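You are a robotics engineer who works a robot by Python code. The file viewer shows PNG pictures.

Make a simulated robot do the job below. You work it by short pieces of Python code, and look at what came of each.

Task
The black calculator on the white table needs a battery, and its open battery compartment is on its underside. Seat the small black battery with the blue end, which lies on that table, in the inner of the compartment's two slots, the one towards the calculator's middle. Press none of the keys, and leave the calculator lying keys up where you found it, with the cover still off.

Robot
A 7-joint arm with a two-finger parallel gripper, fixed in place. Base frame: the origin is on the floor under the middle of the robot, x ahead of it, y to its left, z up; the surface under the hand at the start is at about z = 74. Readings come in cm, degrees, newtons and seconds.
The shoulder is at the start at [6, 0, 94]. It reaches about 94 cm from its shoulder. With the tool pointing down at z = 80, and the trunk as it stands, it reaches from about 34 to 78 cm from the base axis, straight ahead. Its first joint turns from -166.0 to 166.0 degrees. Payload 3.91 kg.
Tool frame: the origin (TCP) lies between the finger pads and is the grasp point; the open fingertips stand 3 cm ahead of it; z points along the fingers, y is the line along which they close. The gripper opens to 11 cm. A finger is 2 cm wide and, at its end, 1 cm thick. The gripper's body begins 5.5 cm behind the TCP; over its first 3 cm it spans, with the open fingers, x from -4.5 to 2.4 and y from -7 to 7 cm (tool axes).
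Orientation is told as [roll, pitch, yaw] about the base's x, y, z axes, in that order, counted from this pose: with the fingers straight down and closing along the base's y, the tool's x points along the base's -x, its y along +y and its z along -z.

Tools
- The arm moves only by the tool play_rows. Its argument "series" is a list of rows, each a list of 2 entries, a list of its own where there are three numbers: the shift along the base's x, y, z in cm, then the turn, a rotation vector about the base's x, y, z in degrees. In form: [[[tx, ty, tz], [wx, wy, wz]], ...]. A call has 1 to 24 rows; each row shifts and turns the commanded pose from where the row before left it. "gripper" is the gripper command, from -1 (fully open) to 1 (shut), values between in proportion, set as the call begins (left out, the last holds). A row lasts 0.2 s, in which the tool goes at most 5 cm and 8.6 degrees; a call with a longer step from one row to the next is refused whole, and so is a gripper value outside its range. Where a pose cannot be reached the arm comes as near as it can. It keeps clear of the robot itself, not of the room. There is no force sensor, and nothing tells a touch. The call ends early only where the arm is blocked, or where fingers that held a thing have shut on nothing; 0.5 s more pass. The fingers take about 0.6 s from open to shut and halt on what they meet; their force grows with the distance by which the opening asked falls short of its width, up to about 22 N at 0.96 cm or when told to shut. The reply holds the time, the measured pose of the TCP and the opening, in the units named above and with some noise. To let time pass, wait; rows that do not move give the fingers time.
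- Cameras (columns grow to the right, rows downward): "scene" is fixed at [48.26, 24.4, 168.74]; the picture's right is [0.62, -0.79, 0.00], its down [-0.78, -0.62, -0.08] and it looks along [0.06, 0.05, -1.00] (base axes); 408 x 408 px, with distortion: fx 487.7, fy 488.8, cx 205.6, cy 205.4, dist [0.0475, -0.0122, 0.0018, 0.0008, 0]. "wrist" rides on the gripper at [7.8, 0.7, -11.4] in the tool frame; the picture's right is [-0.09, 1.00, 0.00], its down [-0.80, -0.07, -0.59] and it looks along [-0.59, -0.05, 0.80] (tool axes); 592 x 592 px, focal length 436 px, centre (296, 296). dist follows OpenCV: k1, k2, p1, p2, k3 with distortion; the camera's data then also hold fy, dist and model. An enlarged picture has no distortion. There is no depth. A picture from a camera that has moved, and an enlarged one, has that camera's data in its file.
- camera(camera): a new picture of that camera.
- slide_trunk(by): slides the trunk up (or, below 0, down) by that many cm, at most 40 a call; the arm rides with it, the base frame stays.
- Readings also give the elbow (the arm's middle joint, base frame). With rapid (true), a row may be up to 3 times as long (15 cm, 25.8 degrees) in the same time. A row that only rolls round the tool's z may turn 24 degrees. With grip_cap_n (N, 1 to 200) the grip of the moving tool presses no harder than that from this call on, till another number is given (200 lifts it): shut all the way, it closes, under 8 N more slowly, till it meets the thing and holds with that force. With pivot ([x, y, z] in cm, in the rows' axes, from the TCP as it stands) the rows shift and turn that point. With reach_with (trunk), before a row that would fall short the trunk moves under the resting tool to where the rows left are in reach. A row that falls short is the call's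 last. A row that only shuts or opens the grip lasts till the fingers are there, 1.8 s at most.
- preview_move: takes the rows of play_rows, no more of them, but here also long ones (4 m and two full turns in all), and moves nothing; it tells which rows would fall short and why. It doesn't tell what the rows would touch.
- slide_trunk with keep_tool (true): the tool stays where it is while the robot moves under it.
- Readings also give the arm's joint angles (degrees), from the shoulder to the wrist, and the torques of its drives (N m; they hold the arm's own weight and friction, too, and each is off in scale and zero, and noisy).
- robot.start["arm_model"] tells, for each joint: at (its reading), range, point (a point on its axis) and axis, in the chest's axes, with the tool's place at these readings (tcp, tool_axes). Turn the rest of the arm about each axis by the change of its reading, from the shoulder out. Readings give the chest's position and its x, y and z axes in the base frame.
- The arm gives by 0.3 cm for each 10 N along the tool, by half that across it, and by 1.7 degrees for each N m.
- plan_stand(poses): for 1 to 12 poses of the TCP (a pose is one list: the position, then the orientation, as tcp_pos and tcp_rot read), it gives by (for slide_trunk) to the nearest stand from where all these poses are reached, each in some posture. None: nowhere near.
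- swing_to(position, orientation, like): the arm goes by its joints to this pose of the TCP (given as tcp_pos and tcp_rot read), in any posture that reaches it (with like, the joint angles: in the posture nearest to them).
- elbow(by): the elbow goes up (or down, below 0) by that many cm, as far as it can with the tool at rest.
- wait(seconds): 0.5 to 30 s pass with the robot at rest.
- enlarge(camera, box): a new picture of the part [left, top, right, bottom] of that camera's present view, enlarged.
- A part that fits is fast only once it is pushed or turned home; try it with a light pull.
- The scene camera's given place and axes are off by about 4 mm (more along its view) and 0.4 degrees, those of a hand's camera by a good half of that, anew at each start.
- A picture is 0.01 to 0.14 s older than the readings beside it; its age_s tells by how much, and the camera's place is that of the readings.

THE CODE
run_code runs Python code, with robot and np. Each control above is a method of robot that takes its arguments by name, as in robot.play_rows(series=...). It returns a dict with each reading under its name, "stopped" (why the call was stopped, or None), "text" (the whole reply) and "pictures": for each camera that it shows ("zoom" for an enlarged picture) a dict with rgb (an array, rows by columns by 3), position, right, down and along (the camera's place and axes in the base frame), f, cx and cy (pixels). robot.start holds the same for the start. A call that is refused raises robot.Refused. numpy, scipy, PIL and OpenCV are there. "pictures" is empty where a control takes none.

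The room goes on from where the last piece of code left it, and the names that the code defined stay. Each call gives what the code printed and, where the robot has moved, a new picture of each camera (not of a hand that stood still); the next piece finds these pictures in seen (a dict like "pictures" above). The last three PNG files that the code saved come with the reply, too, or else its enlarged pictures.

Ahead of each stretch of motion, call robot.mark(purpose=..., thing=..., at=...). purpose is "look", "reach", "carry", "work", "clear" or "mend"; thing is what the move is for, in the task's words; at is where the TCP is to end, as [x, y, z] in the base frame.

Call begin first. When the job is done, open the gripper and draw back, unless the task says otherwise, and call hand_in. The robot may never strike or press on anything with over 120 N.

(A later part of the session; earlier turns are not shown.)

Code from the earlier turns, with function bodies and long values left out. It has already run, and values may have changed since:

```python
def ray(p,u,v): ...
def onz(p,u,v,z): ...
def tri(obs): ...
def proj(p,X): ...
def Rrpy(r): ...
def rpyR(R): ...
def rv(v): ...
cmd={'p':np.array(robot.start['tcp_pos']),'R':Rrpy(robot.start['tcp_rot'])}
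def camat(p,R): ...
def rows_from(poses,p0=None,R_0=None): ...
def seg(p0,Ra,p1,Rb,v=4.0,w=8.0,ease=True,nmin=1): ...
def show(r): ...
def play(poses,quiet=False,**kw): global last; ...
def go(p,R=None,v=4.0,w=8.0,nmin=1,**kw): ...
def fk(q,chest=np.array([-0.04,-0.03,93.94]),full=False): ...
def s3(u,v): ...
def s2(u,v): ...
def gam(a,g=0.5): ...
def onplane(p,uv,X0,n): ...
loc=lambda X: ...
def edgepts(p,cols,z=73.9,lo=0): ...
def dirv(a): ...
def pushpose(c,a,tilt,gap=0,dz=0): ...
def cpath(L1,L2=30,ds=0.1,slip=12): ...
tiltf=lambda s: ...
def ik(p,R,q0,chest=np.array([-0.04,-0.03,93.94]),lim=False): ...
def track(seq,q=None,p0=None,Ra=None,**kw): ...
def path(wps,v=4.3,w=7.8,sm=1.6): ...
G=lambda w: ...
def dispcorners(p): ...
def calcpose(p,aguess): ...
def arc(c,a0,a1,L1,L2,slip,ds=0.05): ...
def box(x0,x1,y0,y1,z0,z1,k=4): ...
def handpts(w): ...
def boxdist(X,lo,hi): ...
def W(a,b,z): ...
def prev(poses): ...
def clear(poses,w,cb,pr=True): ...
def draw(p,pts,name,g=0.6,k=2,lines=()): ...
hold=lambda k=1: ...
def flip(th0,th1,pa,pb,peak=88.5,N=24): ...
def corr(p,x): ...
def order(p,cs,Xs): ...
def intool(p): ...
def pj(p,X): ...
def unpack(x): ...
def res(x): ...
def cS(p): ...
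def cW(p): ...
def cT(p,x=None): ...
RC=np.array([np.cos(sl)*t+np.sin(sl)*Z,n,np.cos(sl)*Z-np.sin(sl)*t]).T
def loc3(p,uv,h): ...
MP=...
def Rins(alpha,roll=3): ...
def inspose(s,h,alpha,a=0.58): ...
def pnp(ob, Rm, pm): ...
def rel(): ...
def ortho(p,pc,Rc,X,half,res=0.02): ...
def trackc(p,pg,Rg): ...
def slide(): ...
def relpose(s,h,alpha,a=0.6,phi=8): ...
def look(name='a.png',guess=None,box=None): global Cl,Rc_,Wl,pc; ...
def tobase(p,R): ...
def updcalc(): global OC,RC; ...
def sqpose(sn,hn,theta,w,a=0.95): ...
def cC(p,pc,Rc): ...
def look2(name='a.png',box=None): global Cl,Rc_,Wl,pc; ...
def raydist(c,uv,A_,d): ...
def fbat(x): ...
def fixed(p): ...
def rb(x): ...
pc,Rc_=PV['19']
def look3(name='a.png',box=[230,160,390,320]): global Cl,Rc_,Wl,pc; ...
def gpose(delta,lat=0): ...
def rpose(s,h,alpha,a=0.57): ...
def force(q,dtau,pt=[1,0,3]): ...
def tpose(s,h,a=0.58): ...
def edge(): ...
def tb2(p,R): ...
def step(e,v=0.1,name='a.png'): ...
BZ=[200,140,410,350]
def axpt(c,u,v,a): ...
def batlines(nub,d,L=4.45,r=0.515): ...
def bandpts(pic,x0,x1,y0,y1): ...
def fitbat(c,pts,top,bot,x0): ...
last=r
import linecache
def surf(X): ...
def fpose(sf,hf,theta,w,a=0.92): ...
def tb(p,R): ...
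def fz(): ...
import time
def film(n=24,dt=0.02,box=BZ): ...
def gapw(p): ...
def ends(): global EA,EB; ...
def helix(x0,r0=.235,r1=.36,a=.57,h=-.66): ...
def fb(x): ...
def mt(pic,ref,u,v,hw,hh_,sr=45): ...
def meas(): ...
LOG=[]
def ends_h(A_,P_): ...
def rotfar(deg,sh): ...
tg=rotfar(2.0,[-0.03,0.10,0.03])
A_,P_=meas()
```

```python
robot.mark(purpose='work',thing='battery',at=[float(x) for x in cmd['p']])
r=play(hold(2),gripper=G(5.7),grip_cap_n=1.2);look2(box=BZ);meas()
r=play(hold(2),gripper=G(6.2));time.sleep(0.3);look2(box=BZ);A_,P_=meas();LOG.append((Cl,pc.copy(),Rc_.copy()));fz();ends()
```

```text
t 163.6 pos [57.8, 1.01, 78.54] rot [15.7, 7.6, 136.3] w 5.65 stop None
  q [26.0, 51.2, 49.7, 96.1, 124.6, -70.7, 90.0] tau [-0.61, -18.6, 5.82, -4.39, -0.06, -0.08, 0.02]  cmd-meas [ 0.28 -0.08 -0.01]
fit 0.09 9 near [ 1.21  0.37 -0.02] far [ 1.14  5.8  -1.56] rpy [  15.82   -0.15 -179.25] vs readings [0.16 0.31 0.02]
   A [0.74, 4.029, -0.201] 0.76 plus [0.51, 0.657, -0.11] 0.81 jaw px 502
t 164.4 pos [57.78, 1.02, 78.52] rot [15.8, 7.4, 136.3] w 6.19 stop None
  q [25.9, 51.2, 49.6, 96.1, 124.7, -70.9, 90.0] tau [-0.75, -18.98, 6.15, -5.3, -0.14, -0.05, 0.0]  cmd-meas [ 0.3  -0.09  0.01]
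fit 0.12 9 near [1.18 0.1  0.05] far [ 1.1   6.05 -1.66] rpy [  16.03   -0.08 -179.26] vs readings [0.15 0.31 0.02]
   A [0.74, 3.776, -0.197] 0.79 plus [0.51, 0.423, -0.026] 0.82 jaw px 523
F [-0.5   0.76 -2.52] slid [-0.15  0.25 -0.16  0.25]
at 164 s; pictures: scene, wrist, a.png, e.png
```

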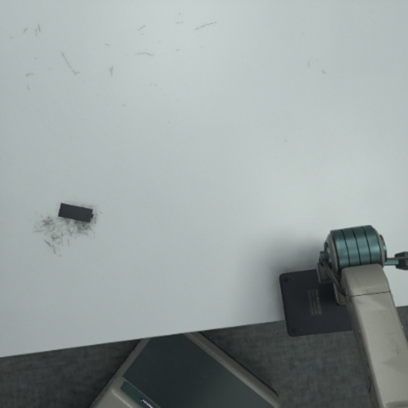

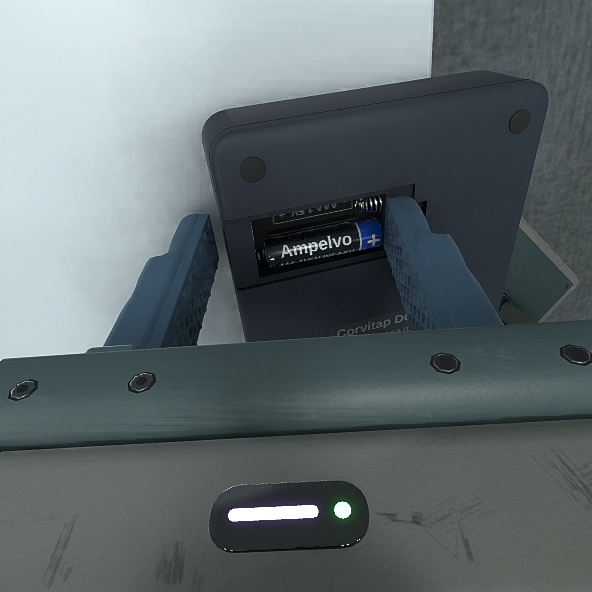

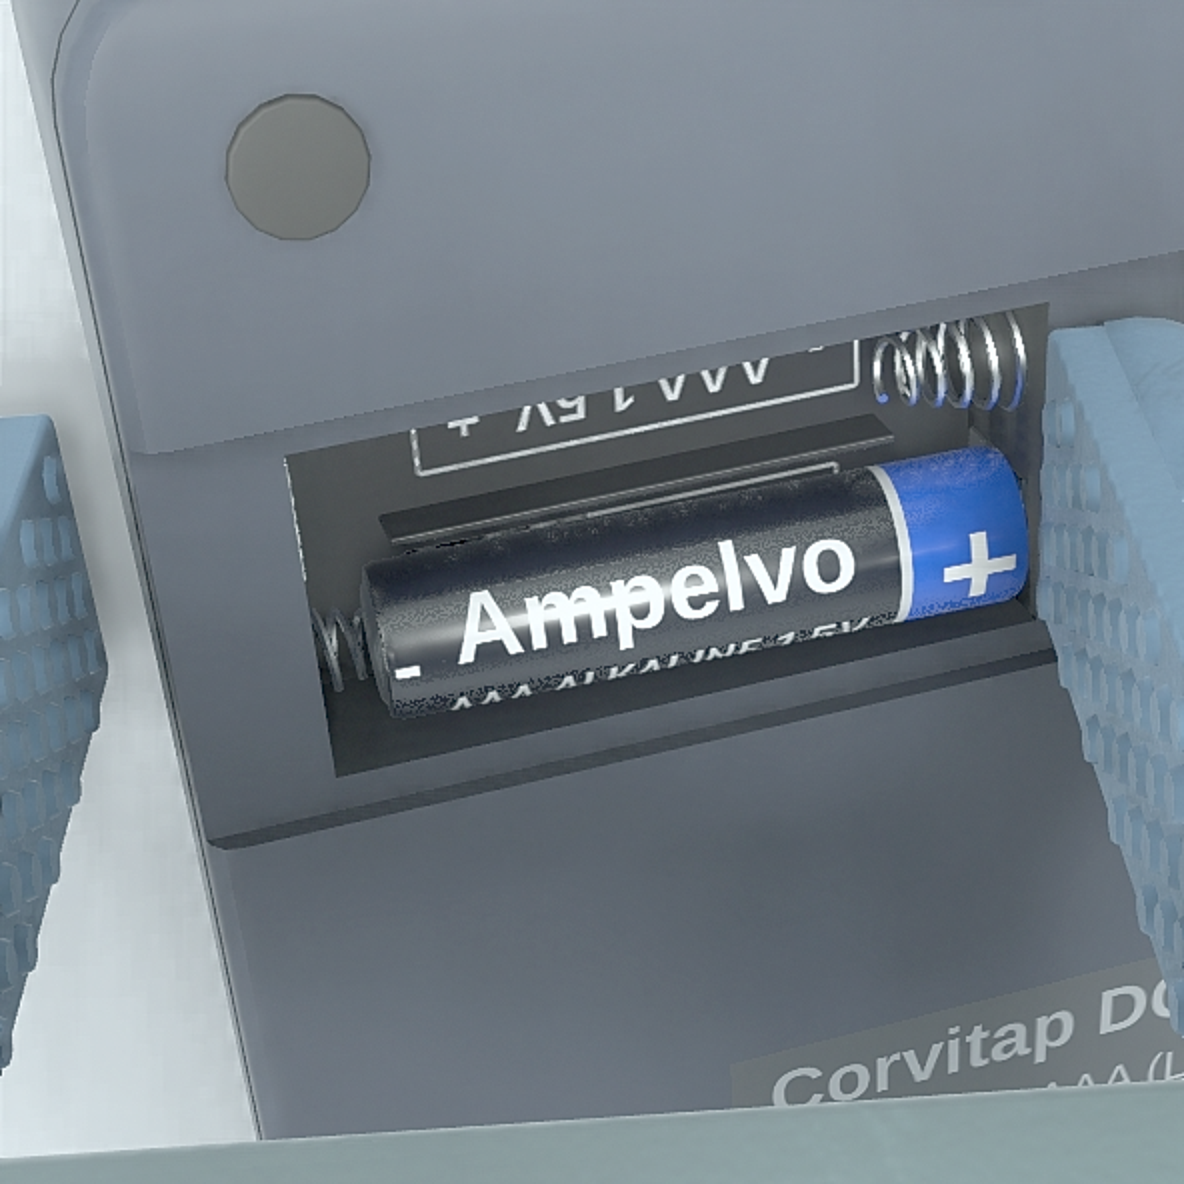

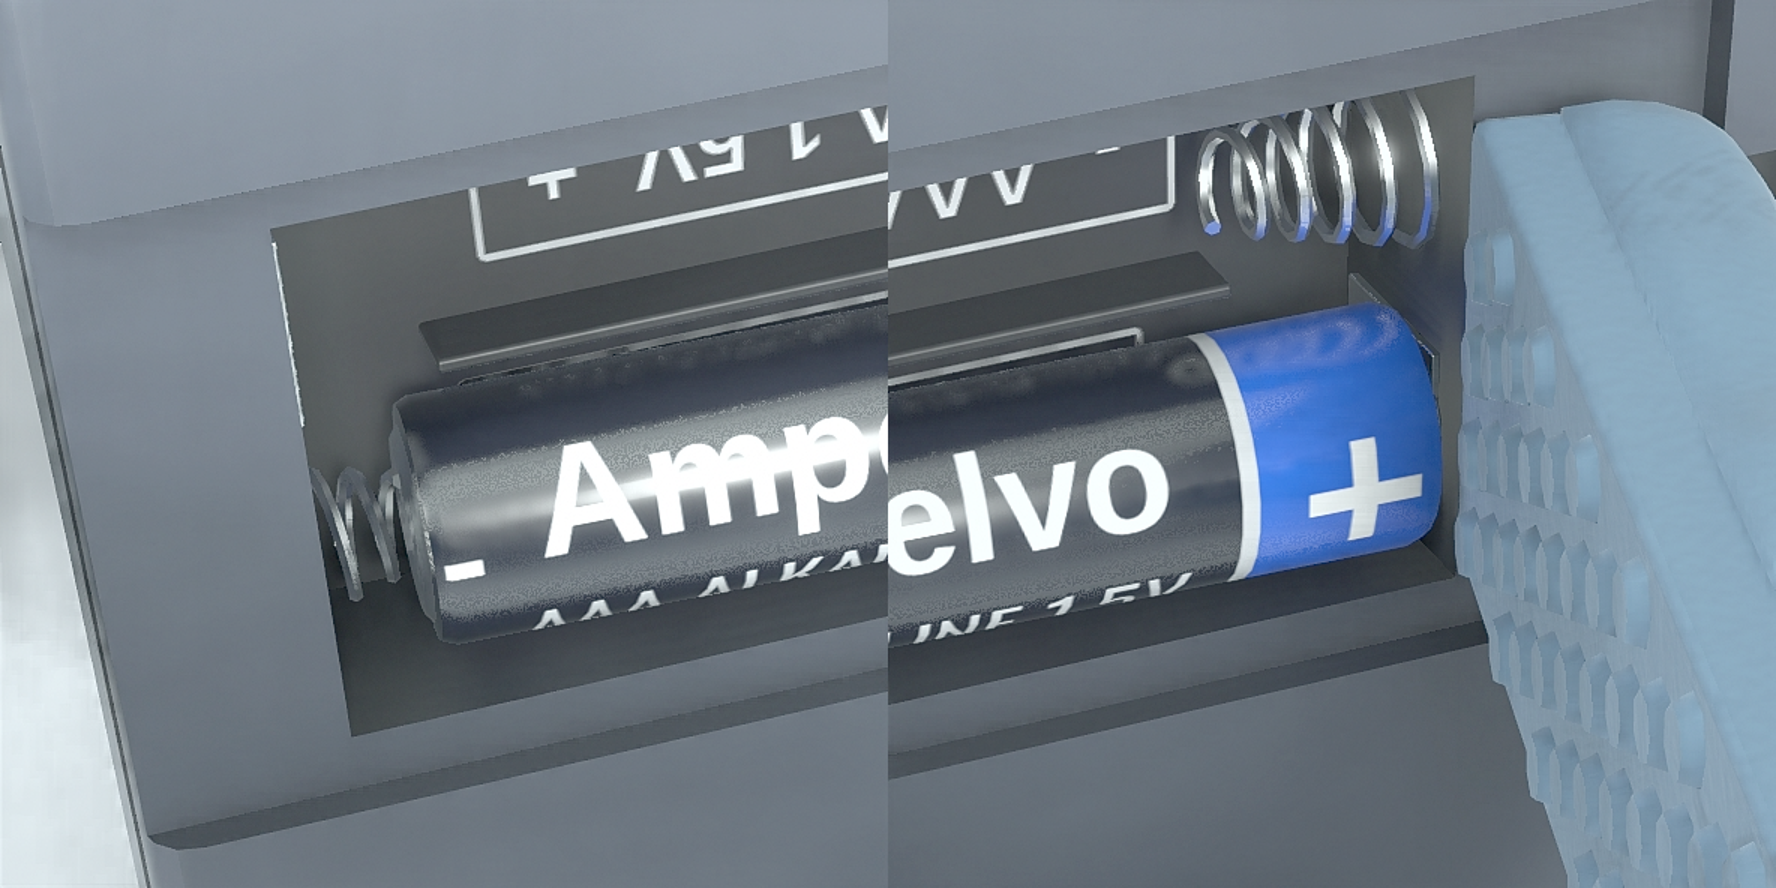

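```python
tg=(cmd['p']+RC@np.array([0,-0.12,0.10]),cmd['R'])
robot.mark(purpose='clear',thing='battery',at=[float(x) for x in tg[0]])
r=play(hold(1)+[tg,tg],gripper=G(6.6));look2(box=BZ);A_,P_=meas();LOG.append((Cl,pc.copy(),Rc_.copy()));fz();ends()
```

```text
t 165.3 pos [57.75, 0.93, 78.52] rot [15.5, 7.6, 136.3] w 6.6 stop None
  q [26.2, 51.0, 49.7, 96.5, 124.6, -70.4, 90.1] tau [-0.04, -20.73, 6.42, -4.74, -0.2, -0.26, 0.06]  cmd-meas [ 0.24 -0.08  0.11]
fit 0.17 9 near [ 1.22 -0.06  0.08] far [ 1.11  6.3  -1.69] rpy [  15.53   -0.04 -178.99] vs readings [0.13 0.42 0.04]
   A [0.74, 3.773, -0.196] 0.79 plus [0.51, 0.415, -0.036] 0.84 jaw px 538
F [-0.27  0.01 -0.21] slid [-0.11  0.22 -0.15  0.22]
at 165 s; pictures: scene, wrist, a.png, e.png
```

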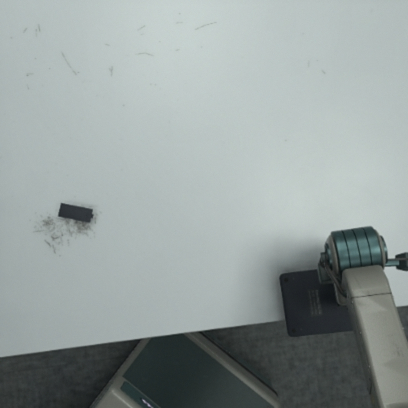

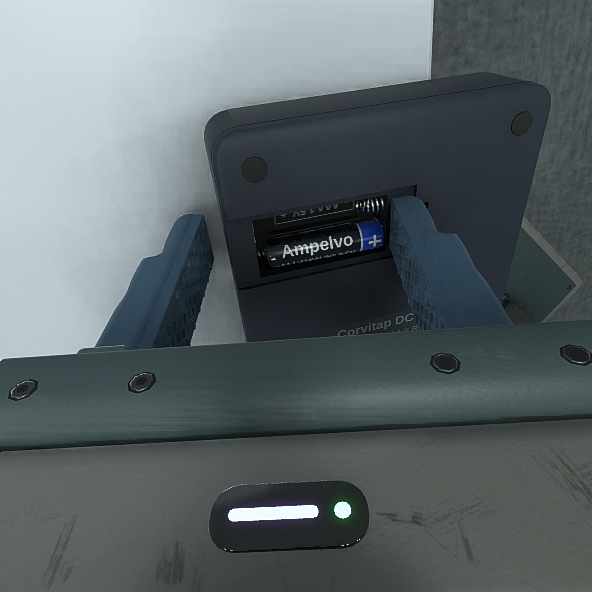

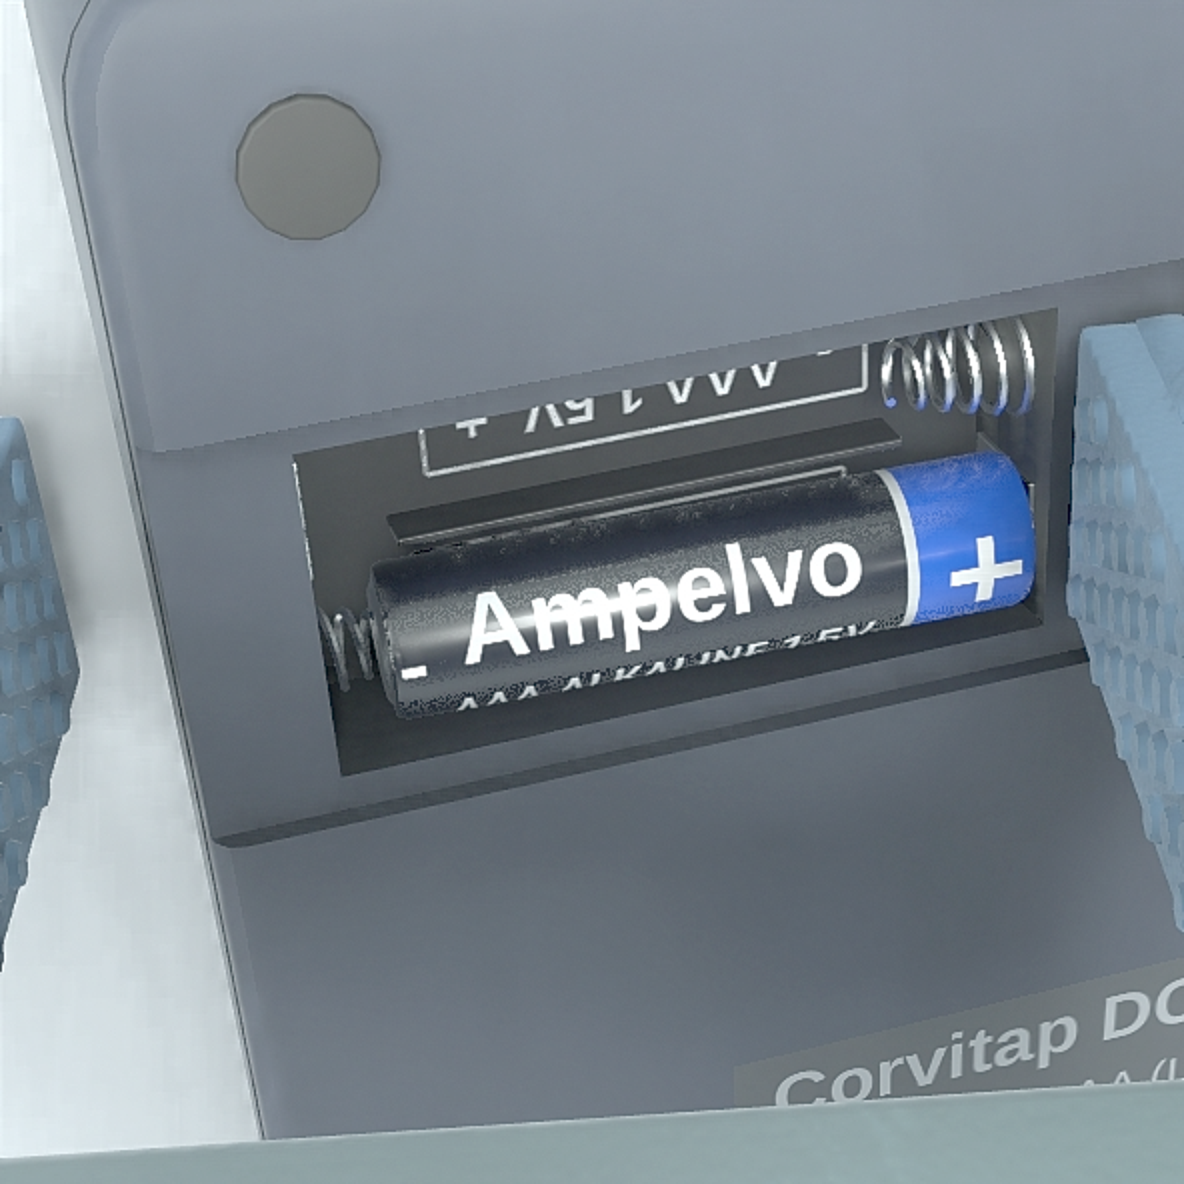

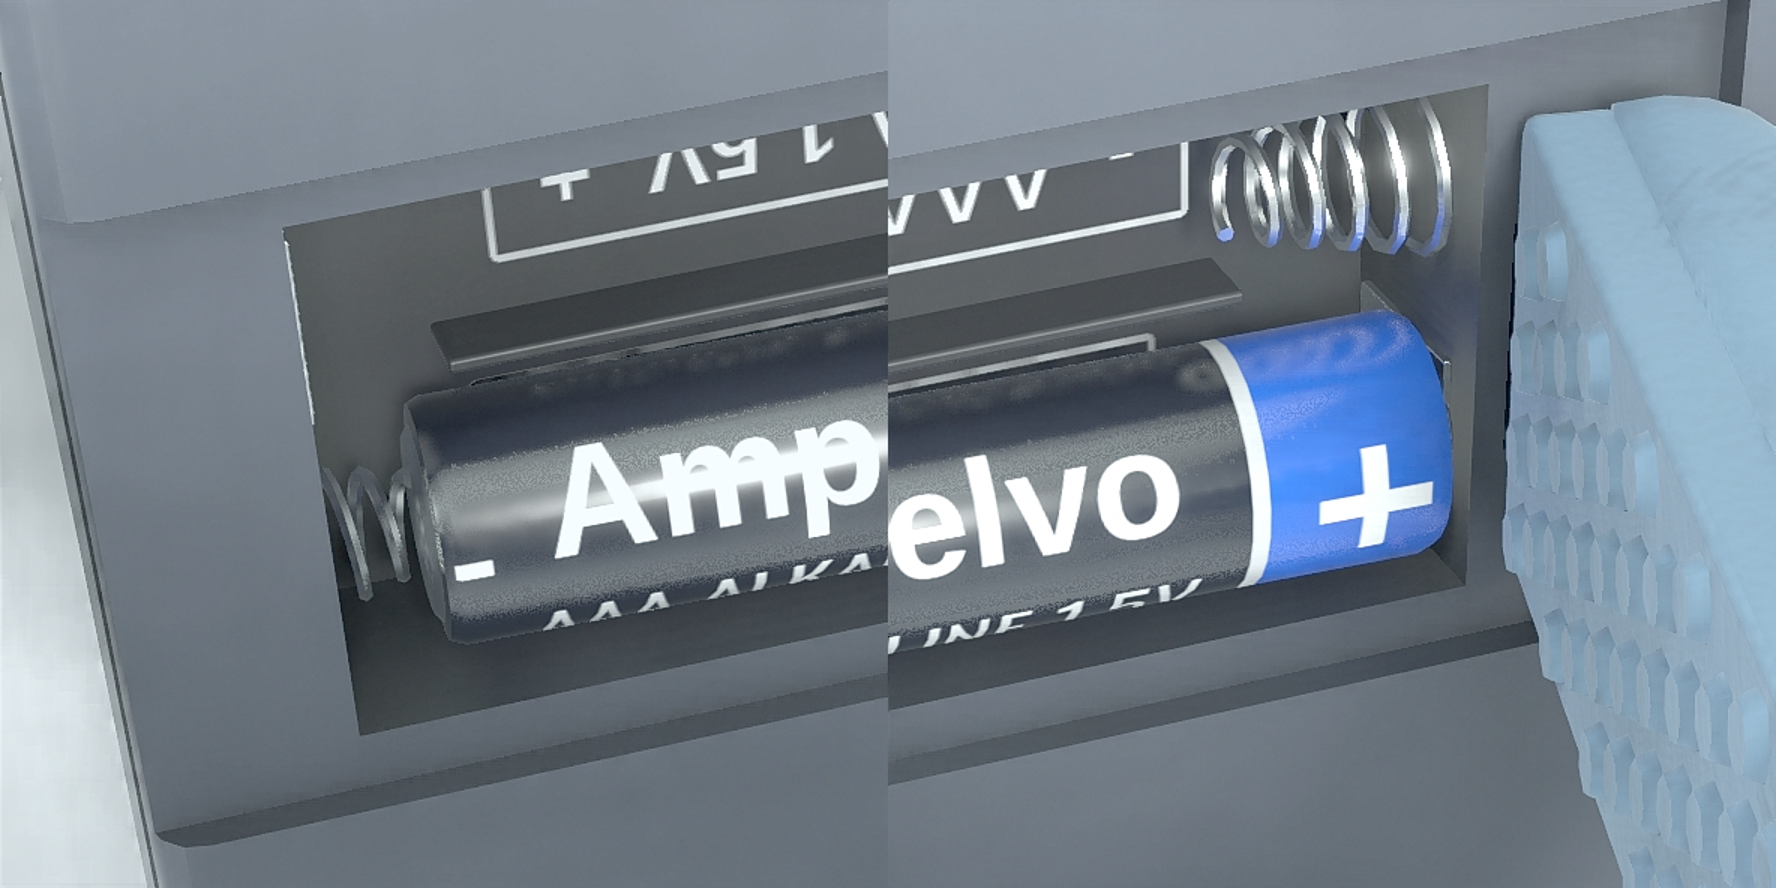

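```python
updcalc()
wp=[tobase(*sqpose(-0.1,0.55,14,6.6,a=1.16)),tobase(*sqpose(1.7,0.62,9,6.6,a=1.14)),tobase(*sqpose(1.7,0.36,9,6.6,a=1.14))+(0.2,)]
robot.mark(purpose='reach',thing='battery',at=[float(x) for x in wp[-1][0]])
r=play(path(wp,v=0.6,w=3,sm=1.2),grip_cap_n=200)
FE=[MP['footFO'],np.array([2.56,5.2,0]),np.array([-0.16,5.0,0]),np.array([2.7,-0.9,0.1]),np.array([-3.3,2.1,.15]),MP['footNO'],np.array([2.4,-0.35,0])]
BP=[225,125,465,365];look2(box=BP);base=np.array(last['joint torques']);draw(cC(Wl,pc,Rc_),FE,'w.png')
```

```text
calc rot change [-0.17 -0.12 -0.89]
OC [39.59 37.3  76.29]
t 167.1 pos [58.78, 1.9, 79.19] rot [9.0, 7.4, 134.9] w 6.6 stop None
  q [28.9, 50.6, 52.7, 97.7, 124.1, -65.6, 91.5] tau [-0.71, -20.02, 6.65, -5.73, -0.27, -0.23, 0.04]  cmd-meas [0.19 0.09 0.16]
fit 0.17 7 near [1.14 1.55 0.4 ] far [ 1.15  8.07 -0.67] rpy [  9.32  -0.16 179.84] vs readings [-0.14 -0.04  0.09]
at 167 s; pictures: scene, wrist, a.png, w.png
```

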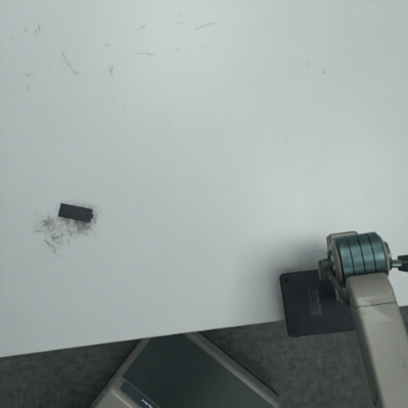

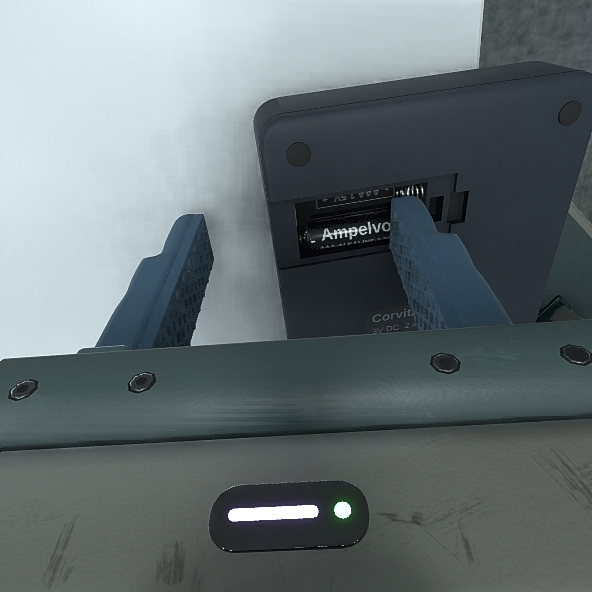

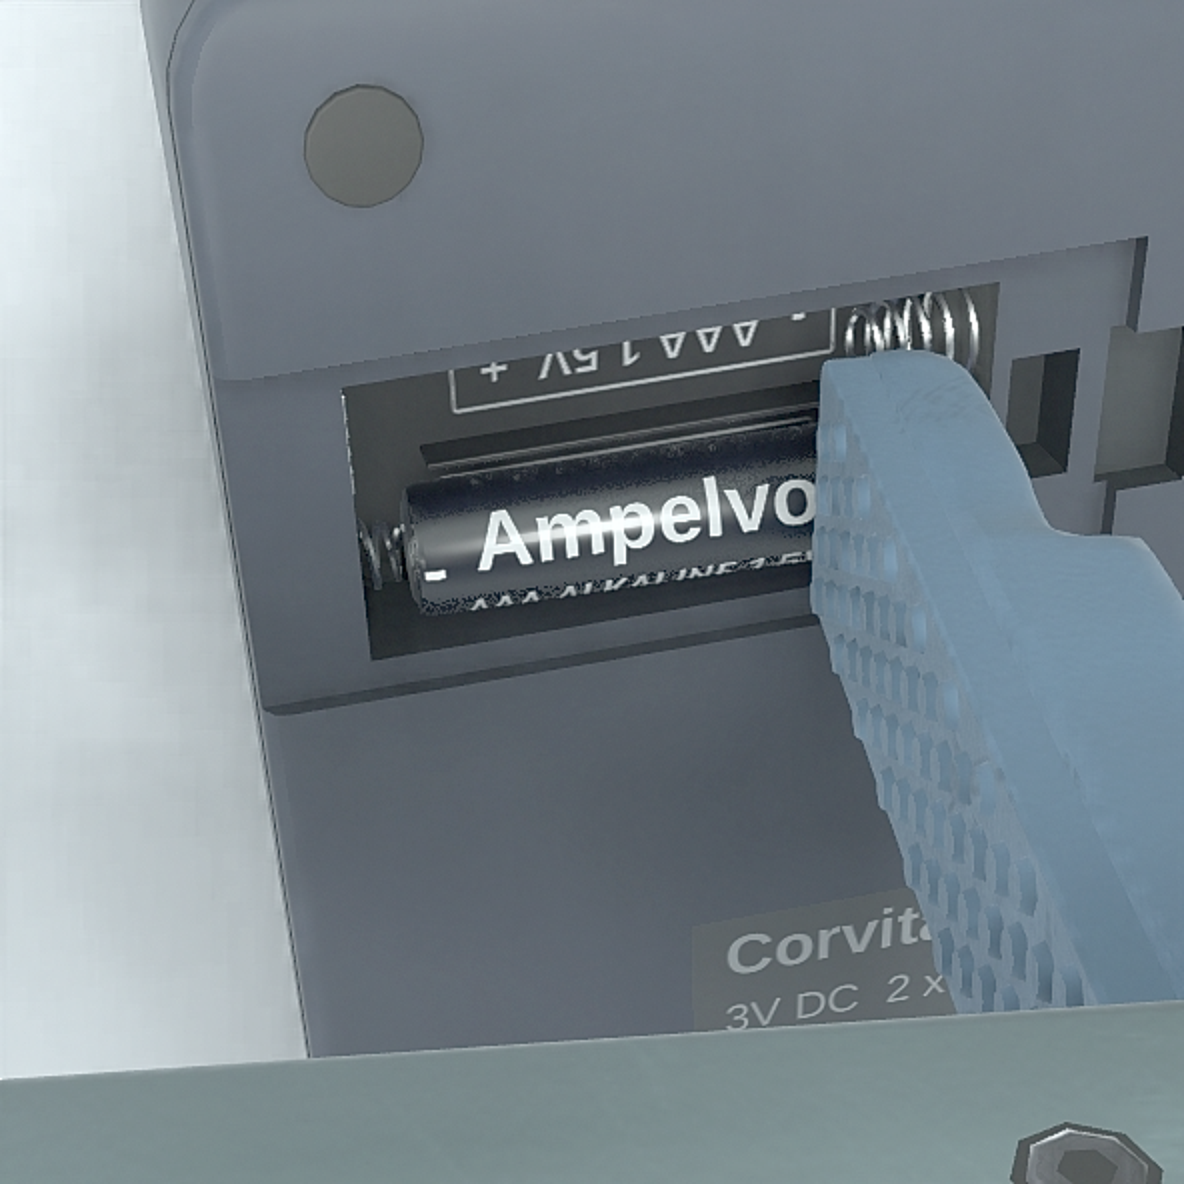

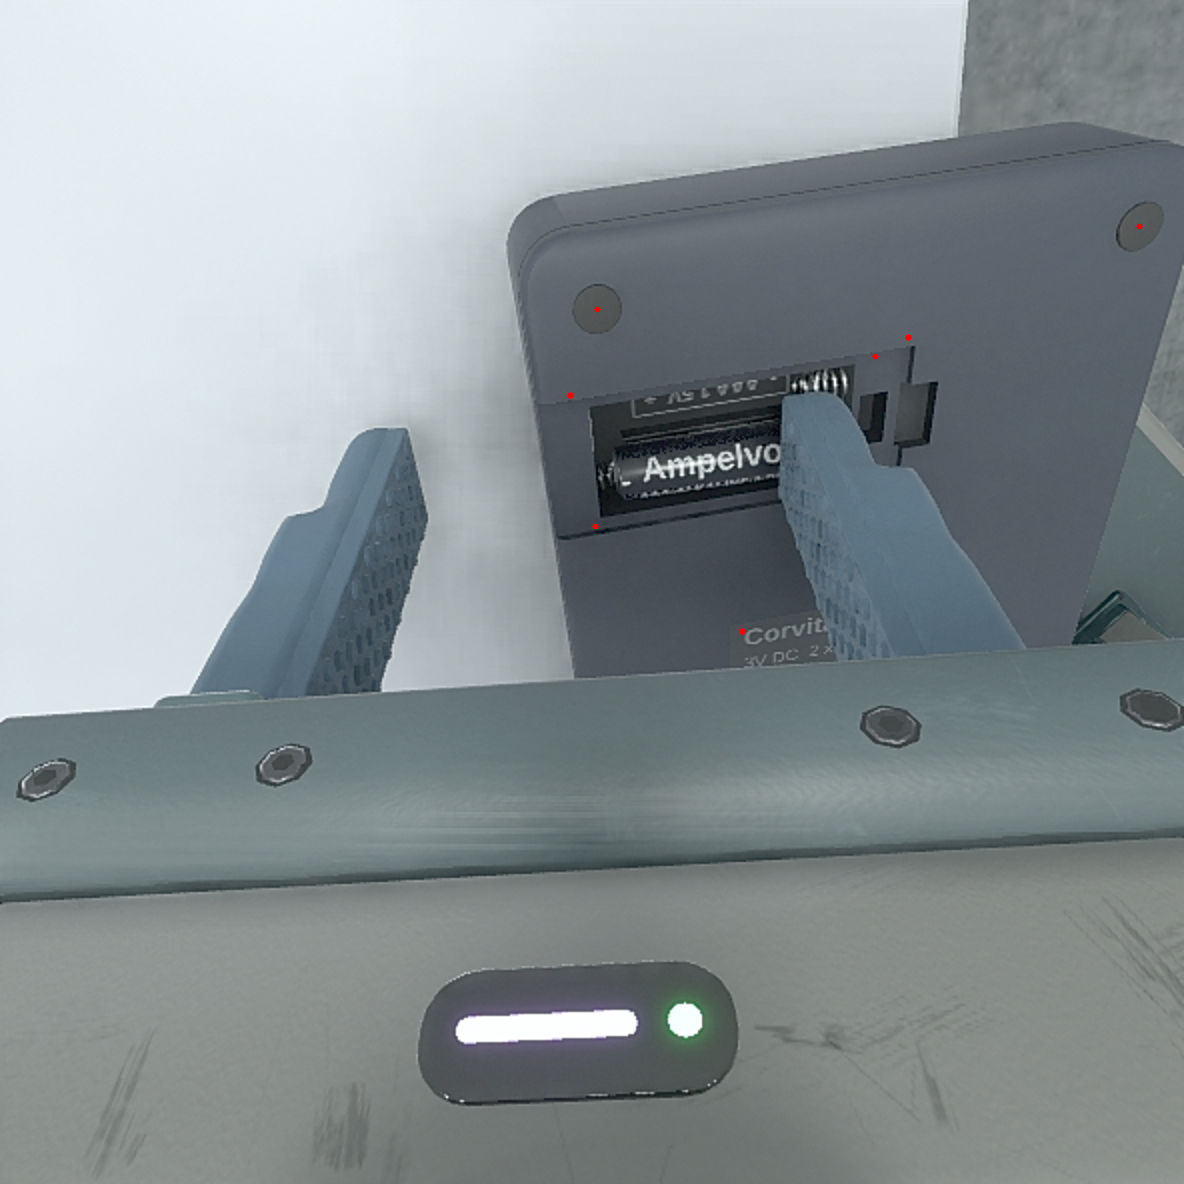

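```python
V35=(Cl,pc.copy(),Rc_.copy());REF=(Wl,pc.copy(),Rc_.copy());n0=pc+Rc_@[0,3.3,3];cmd0=cmd['p'].copy()
def meas2():
    c=cC(Cl,pc,Rc_);ex=np.array([1.,0,0]);o=[]
    for u,v in ((251,270),(375,252)):
        uv,q=mt(Cl,V35[0],u,v,12,16,30);o.append(onplane(c,uv,[.74,0,0],ex))
    print('   A',np.round(o[0],3).tolist(),'v',np.round(o[1],3).tolist(),'cmd near',n0+RC.T@(cmd['p']-cmd0),'F',force(last['joint angles'],np.array(last['joint torques'])-base,[-.55,3.3,3])[0],slide().ravel())
meas2()
tg=cmd['p']+RC@np.array([0,0.05,-0.58])
robot.mark(purpose='work',thing='battery',at=[float(x) for x in tg])
r=go(tg,v=0.1);look2(box=BP);meas2()
```

```text
A [0.74, 3.755, -0.213] v [0.74, 1.81, -0.146] cmd near [1.14 1.55 0.4 ] F [0. 0. 0.] [-0.11  0.22 -0.16  0.22]
t 168.5 pos [58.93, 2.1, 78.9] rot [9.3, 7.5, 135.1] w 6.61 stop None
  q [28.4, 51.1, 52.2, 97.3, 123.7, -65.5, 91.6] tau [-1.23, -18.25, 5.99, -5.33, -0.1, 0.06, -0.02]  cmd-meas [ 0.13 -0.12 -0.12]
fit 0.08 7 near [ 1.13  1.66 -0.06] far [ 1.15  8.18 -1.13] rpy [  9.36  -0.11 179.82] vs readings [-0.07 -0.18 -0.09]
   A [0.74, 3.724, -0.28] v [0.74, 1.788, -0.305] cmd near [ 1.14  1.6  -0.18] F [-0.67  0.24 -3.48] [-0.11  0.22 -0.16  0.22]
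at 169 s; pictures: scene, wrist, a.png
```

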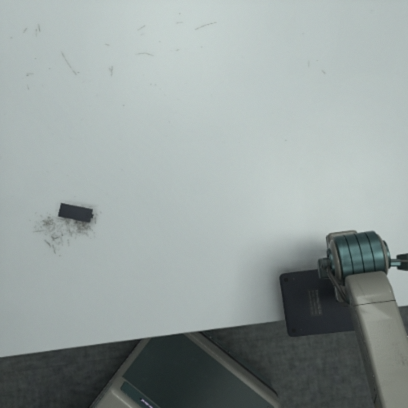

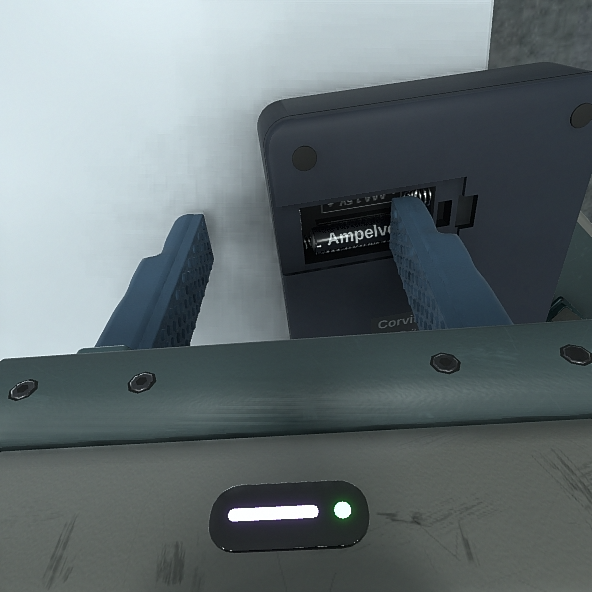

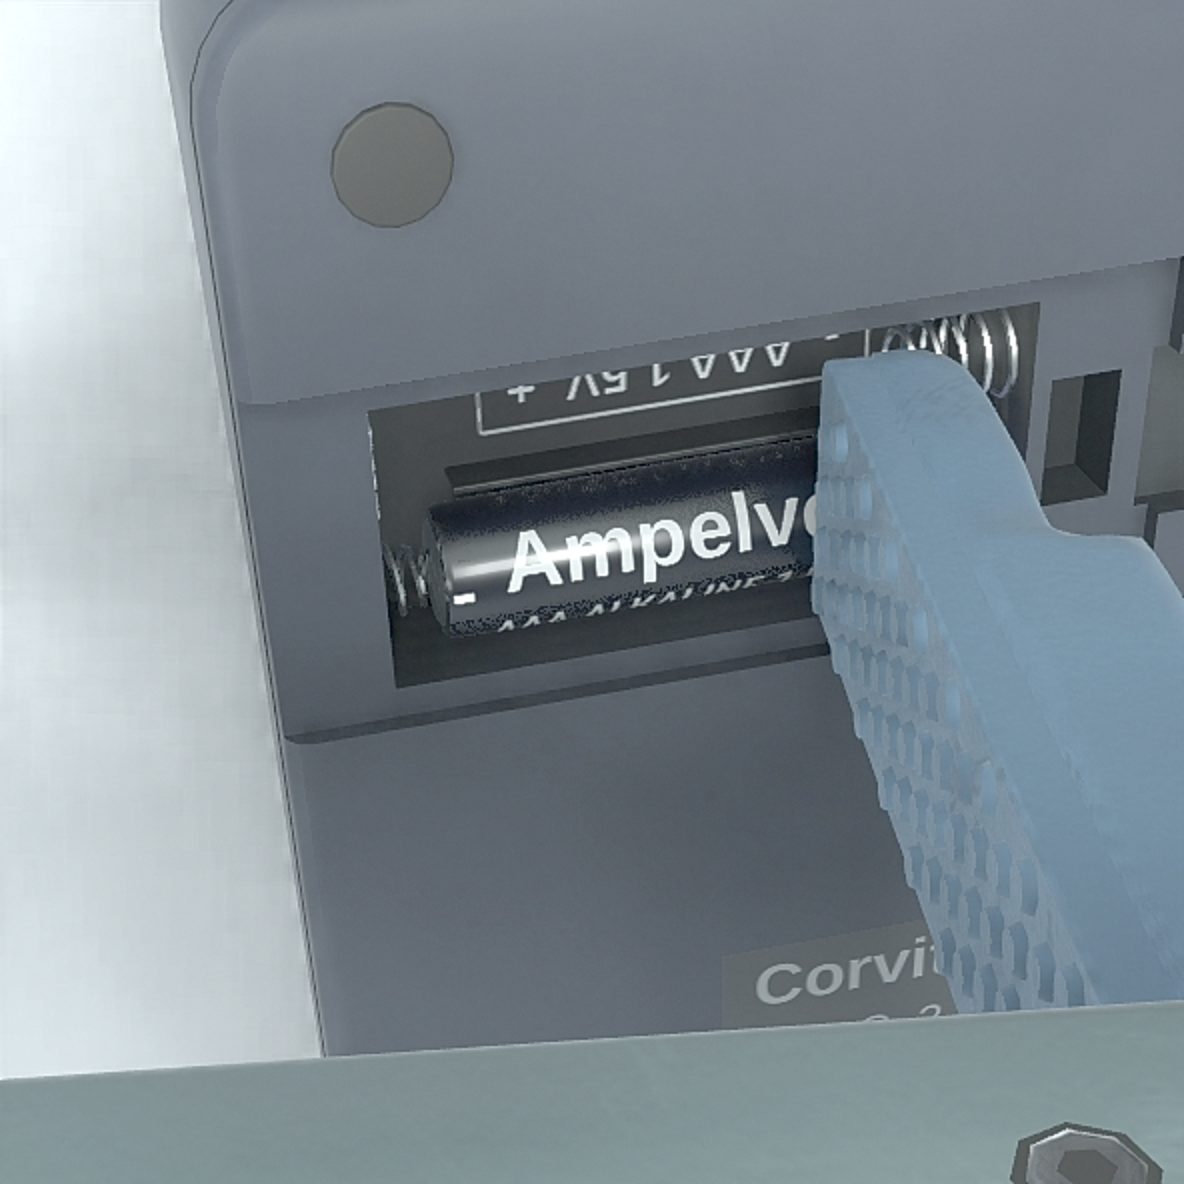

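```python
tg=cmd['p']+RC@np.array([0.01,0.0,-0.12])
robot.mark(purpose='work',thing='battery',at=[float(x) for x in tg])
r=go(tg,v=0.07);look2(box=BP);meas2();V36=(Cl,pc.copy(),Rc_.copy())
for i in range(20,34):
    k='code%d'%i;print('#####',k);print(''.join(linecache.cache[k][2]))
```

```text
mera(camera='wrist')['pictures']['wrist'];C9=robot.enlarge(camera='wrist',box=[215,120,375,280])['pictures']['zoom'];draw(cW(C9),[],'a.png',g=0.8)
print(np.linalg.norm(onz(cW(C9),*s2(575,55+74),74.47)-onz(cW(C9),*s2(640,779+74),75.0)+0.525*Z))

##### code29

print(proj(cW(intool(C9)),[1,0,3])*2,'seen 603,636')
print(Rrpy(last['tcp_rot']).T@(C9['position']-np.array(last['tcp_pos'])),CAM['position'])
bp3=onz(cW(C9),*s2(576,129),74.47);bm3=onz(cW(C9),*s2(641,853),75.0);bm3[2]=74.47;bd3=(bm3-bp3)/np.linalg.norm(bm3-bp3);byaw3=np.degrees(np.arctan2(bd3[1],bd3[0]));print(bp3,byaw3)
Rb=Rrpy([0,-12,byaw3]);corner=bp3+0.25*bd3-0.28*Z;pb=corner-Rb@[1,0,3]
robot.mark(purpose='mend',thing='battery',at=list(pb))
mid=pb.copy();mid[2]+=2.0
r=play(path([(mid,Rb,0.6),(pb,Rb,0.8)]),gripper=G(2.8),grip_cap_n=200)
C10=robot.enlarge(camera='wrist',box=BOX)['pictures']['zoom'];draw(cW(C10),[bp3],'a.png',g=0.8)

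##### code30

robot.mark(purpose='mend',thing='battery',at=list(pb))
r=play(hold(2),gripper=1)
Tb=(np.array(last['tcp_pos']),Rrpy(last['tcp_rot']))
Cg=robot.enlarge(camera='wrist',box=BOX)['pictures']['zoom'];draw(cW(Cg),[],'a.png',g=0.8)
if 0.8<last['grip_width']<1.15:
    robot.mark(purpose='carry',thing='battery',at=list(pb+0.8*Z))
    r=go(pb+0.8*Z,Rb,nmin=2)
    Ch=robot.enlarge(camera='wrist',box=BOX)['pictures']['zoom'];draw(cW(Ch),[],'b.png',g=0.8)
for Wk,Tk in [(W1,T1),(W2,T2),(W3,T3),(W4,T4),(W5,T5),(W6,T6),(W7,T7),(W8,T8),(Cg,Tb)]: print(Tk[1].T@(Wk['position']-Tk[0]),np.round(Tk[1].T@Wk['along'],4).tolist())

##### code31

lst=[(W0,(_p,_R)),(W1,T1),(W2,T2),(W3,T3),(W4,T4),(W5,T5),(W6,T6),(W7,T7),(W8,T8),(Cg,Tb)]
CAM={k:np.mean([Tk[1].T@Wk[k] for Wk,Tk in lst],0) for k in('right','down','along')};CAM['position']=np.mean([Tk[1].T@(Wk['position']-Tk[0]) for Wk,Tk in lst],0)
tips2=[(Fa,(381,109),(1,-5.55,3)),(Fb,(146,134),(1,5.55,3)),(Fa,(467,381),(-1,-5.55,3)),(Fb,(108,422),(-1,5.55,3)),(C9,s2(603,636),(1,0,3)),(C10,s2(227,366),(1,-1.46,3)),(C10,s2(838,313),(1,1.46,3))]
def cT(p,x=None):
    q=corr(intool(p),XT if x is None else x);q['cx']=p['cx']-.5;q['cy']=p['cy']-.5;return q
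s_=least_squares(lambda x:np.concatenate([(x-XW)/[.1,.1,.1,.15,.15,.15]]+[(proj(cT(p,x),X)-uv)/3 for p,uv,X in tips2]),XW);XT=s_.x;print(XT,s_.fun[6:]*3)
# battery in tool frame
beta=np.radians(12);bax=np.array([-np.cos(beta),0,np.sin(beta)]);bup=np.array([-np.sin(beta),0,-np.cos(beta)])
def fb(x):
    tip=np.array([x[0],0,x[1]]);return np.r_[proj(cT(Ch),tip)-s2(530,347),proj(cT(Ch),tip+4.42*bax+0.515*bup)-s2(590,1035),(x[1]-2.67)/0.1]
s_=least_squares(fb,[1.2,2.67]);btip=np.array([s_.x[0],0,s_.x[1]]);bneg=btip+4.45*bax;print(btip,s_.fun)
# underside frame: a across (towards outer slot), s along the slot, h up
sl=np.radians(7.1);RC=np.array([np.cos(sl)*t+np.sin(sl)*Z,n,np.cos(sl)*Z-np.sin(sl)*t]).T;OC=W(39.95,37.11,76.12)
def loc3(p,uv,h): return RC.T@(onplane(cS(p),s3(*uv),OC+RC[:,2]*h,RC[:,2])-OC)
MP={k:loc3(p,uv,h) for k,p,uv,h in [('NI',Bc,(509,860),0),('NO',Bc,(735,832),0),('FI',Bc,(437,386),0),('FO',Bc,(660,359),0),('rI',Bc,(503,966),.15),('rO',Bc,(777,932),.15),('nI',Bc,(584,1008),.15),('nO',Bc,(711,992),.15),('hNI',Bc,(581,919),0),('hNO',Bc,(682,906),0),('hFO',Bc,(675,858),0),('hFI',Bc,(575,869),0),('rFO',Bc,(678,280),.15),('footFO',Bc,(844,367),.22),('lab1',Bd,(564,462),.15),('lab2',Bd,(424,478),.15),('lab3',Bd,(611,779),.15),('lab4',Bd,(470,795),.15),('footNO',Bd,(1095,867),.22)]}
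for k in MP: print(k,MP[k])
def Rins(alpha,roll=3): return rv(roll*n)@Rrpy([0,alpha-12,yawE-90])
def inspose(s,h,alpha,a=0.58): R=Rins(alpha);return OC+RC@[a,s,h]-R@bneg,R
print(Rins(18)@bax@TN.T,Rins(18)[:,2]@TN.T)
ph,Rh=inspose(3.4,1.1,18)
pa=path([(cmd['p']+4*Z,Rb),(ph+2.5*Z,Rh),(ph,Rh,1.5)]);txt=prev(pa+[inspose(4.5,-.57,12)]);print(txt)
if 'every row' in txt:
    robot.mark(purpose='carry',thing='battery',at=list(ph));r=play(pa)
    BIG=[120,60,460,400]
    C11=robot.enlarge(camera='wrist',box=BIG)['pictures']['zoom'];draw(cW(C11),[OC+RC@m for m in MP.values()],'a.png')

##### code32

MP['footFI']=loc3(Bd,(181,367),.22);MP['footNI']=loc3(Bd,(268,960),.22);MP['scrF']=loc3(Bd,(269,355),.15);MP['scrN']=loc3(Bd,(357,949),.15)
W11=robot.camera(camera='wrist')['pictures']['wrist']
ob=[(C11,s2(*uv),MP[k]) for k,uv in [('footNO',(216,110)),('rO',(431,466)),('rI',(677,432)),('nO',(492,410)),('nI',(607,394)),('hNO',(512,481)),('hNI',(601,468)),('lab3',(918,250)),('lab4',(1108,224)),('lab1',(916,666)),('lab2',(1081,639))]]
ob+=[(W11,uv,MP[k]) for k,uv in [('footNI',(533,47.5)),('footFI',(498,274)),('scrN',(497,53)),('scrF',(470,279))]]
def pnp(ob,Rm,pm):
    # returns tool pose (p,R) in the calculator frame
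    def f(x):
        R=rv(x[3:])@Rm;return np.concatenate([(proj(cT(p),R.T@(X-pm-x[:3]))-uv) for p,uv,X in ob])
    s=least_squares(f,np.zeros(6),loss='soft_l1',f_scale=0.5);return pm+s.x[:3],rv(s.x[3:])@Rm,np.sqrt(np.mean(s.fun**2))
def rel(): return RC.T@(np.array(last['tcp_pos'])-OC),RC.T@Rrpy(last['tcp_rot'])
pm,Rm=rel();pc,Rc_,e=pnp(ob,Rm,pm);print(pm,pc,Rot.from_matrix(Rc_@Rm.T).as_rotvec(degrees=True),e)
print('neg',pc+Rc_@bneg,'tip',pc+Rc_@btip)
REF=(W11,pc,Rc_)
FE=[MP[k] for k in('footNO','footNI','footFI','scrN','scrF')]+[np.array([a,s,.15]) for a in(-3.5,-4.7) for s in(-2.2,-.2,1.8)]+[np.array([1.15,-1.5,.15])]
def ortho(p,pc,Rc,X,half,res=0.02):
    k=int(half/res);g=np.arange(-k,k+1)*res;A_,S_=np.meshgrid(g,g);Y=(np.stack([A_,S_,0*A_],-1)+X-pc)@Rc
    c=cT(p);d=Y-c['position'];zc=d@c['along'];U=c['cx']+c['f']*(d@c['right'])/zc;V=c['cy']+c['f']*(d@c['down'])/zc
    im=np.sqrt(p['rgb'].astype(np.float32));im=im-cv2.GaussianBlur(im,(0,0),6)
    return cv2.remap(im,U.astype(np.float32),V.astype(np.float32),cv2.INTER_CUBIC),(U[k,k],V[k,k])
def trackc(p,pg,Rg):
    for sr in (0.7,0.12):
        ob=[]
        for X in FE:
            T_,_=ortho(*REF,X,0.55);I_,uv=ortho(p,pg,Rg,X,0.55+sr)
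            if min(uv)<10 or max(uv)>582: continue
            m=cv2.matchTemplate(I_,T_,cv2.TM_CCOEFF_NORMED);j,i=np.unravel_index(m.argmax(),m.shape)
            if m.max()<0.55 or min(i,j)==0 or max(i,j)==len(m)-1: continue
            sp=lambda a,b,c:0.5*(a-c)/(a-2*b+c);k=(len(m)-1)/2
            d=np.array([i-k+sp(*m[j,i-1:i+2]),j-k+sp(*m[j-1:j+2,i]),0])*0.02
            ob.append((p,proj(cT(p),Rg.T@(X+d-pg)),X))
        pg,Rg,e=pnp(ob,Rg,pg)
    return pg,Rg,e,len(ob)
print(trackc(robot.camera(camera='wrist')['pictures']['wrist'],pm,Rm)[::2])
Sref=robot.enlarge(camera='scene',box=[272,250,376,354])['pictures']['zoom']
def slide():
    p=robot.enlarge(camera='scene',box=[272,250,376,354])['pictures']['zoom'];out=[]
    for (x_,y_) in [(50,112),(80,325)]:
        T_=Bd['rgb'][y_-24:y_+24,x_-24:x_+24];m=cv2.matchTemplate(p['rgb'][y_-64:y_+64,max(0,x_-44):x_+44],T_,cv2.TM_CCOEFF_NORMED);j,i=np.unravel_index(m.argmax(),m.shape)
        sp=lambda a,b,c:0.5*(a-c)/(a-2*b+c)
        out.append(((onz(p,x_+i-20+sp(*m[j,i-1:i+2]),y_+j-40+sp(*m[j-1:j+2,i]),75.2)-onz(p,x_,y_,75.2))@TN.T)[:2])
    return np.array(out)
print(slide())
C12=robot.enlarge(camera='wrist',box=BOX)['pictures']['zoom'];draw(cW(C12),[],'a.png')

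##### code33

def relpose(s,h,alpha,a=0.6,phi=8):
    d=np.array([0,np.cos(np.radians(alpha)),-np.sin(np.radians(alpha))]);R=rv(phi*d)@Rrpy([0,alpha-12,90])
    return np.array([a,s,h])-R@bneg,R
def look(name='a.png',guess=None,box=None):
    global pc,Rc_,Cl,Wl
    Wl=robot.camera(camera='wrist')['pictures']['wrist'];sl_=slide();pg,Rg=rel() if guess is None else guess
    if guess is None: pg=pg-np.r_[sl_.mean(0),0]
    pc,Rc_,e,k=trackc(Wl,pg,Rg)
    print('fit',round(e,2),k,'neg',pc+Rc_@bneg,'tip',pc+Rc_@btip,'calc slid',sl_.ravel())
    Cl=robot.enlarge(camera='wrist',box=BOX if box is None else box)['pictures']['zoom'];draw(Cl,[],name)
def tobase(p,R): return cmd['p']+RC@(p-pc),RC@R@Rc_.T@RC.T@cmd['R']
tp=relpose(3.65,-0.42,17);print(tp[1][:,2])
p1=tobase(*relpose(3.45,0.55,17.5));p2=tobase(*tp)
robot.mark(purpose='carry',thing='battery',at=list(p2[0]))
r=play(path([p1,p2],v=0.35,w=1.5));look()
at 169 s; pictures: scene, wrist, a.png
```

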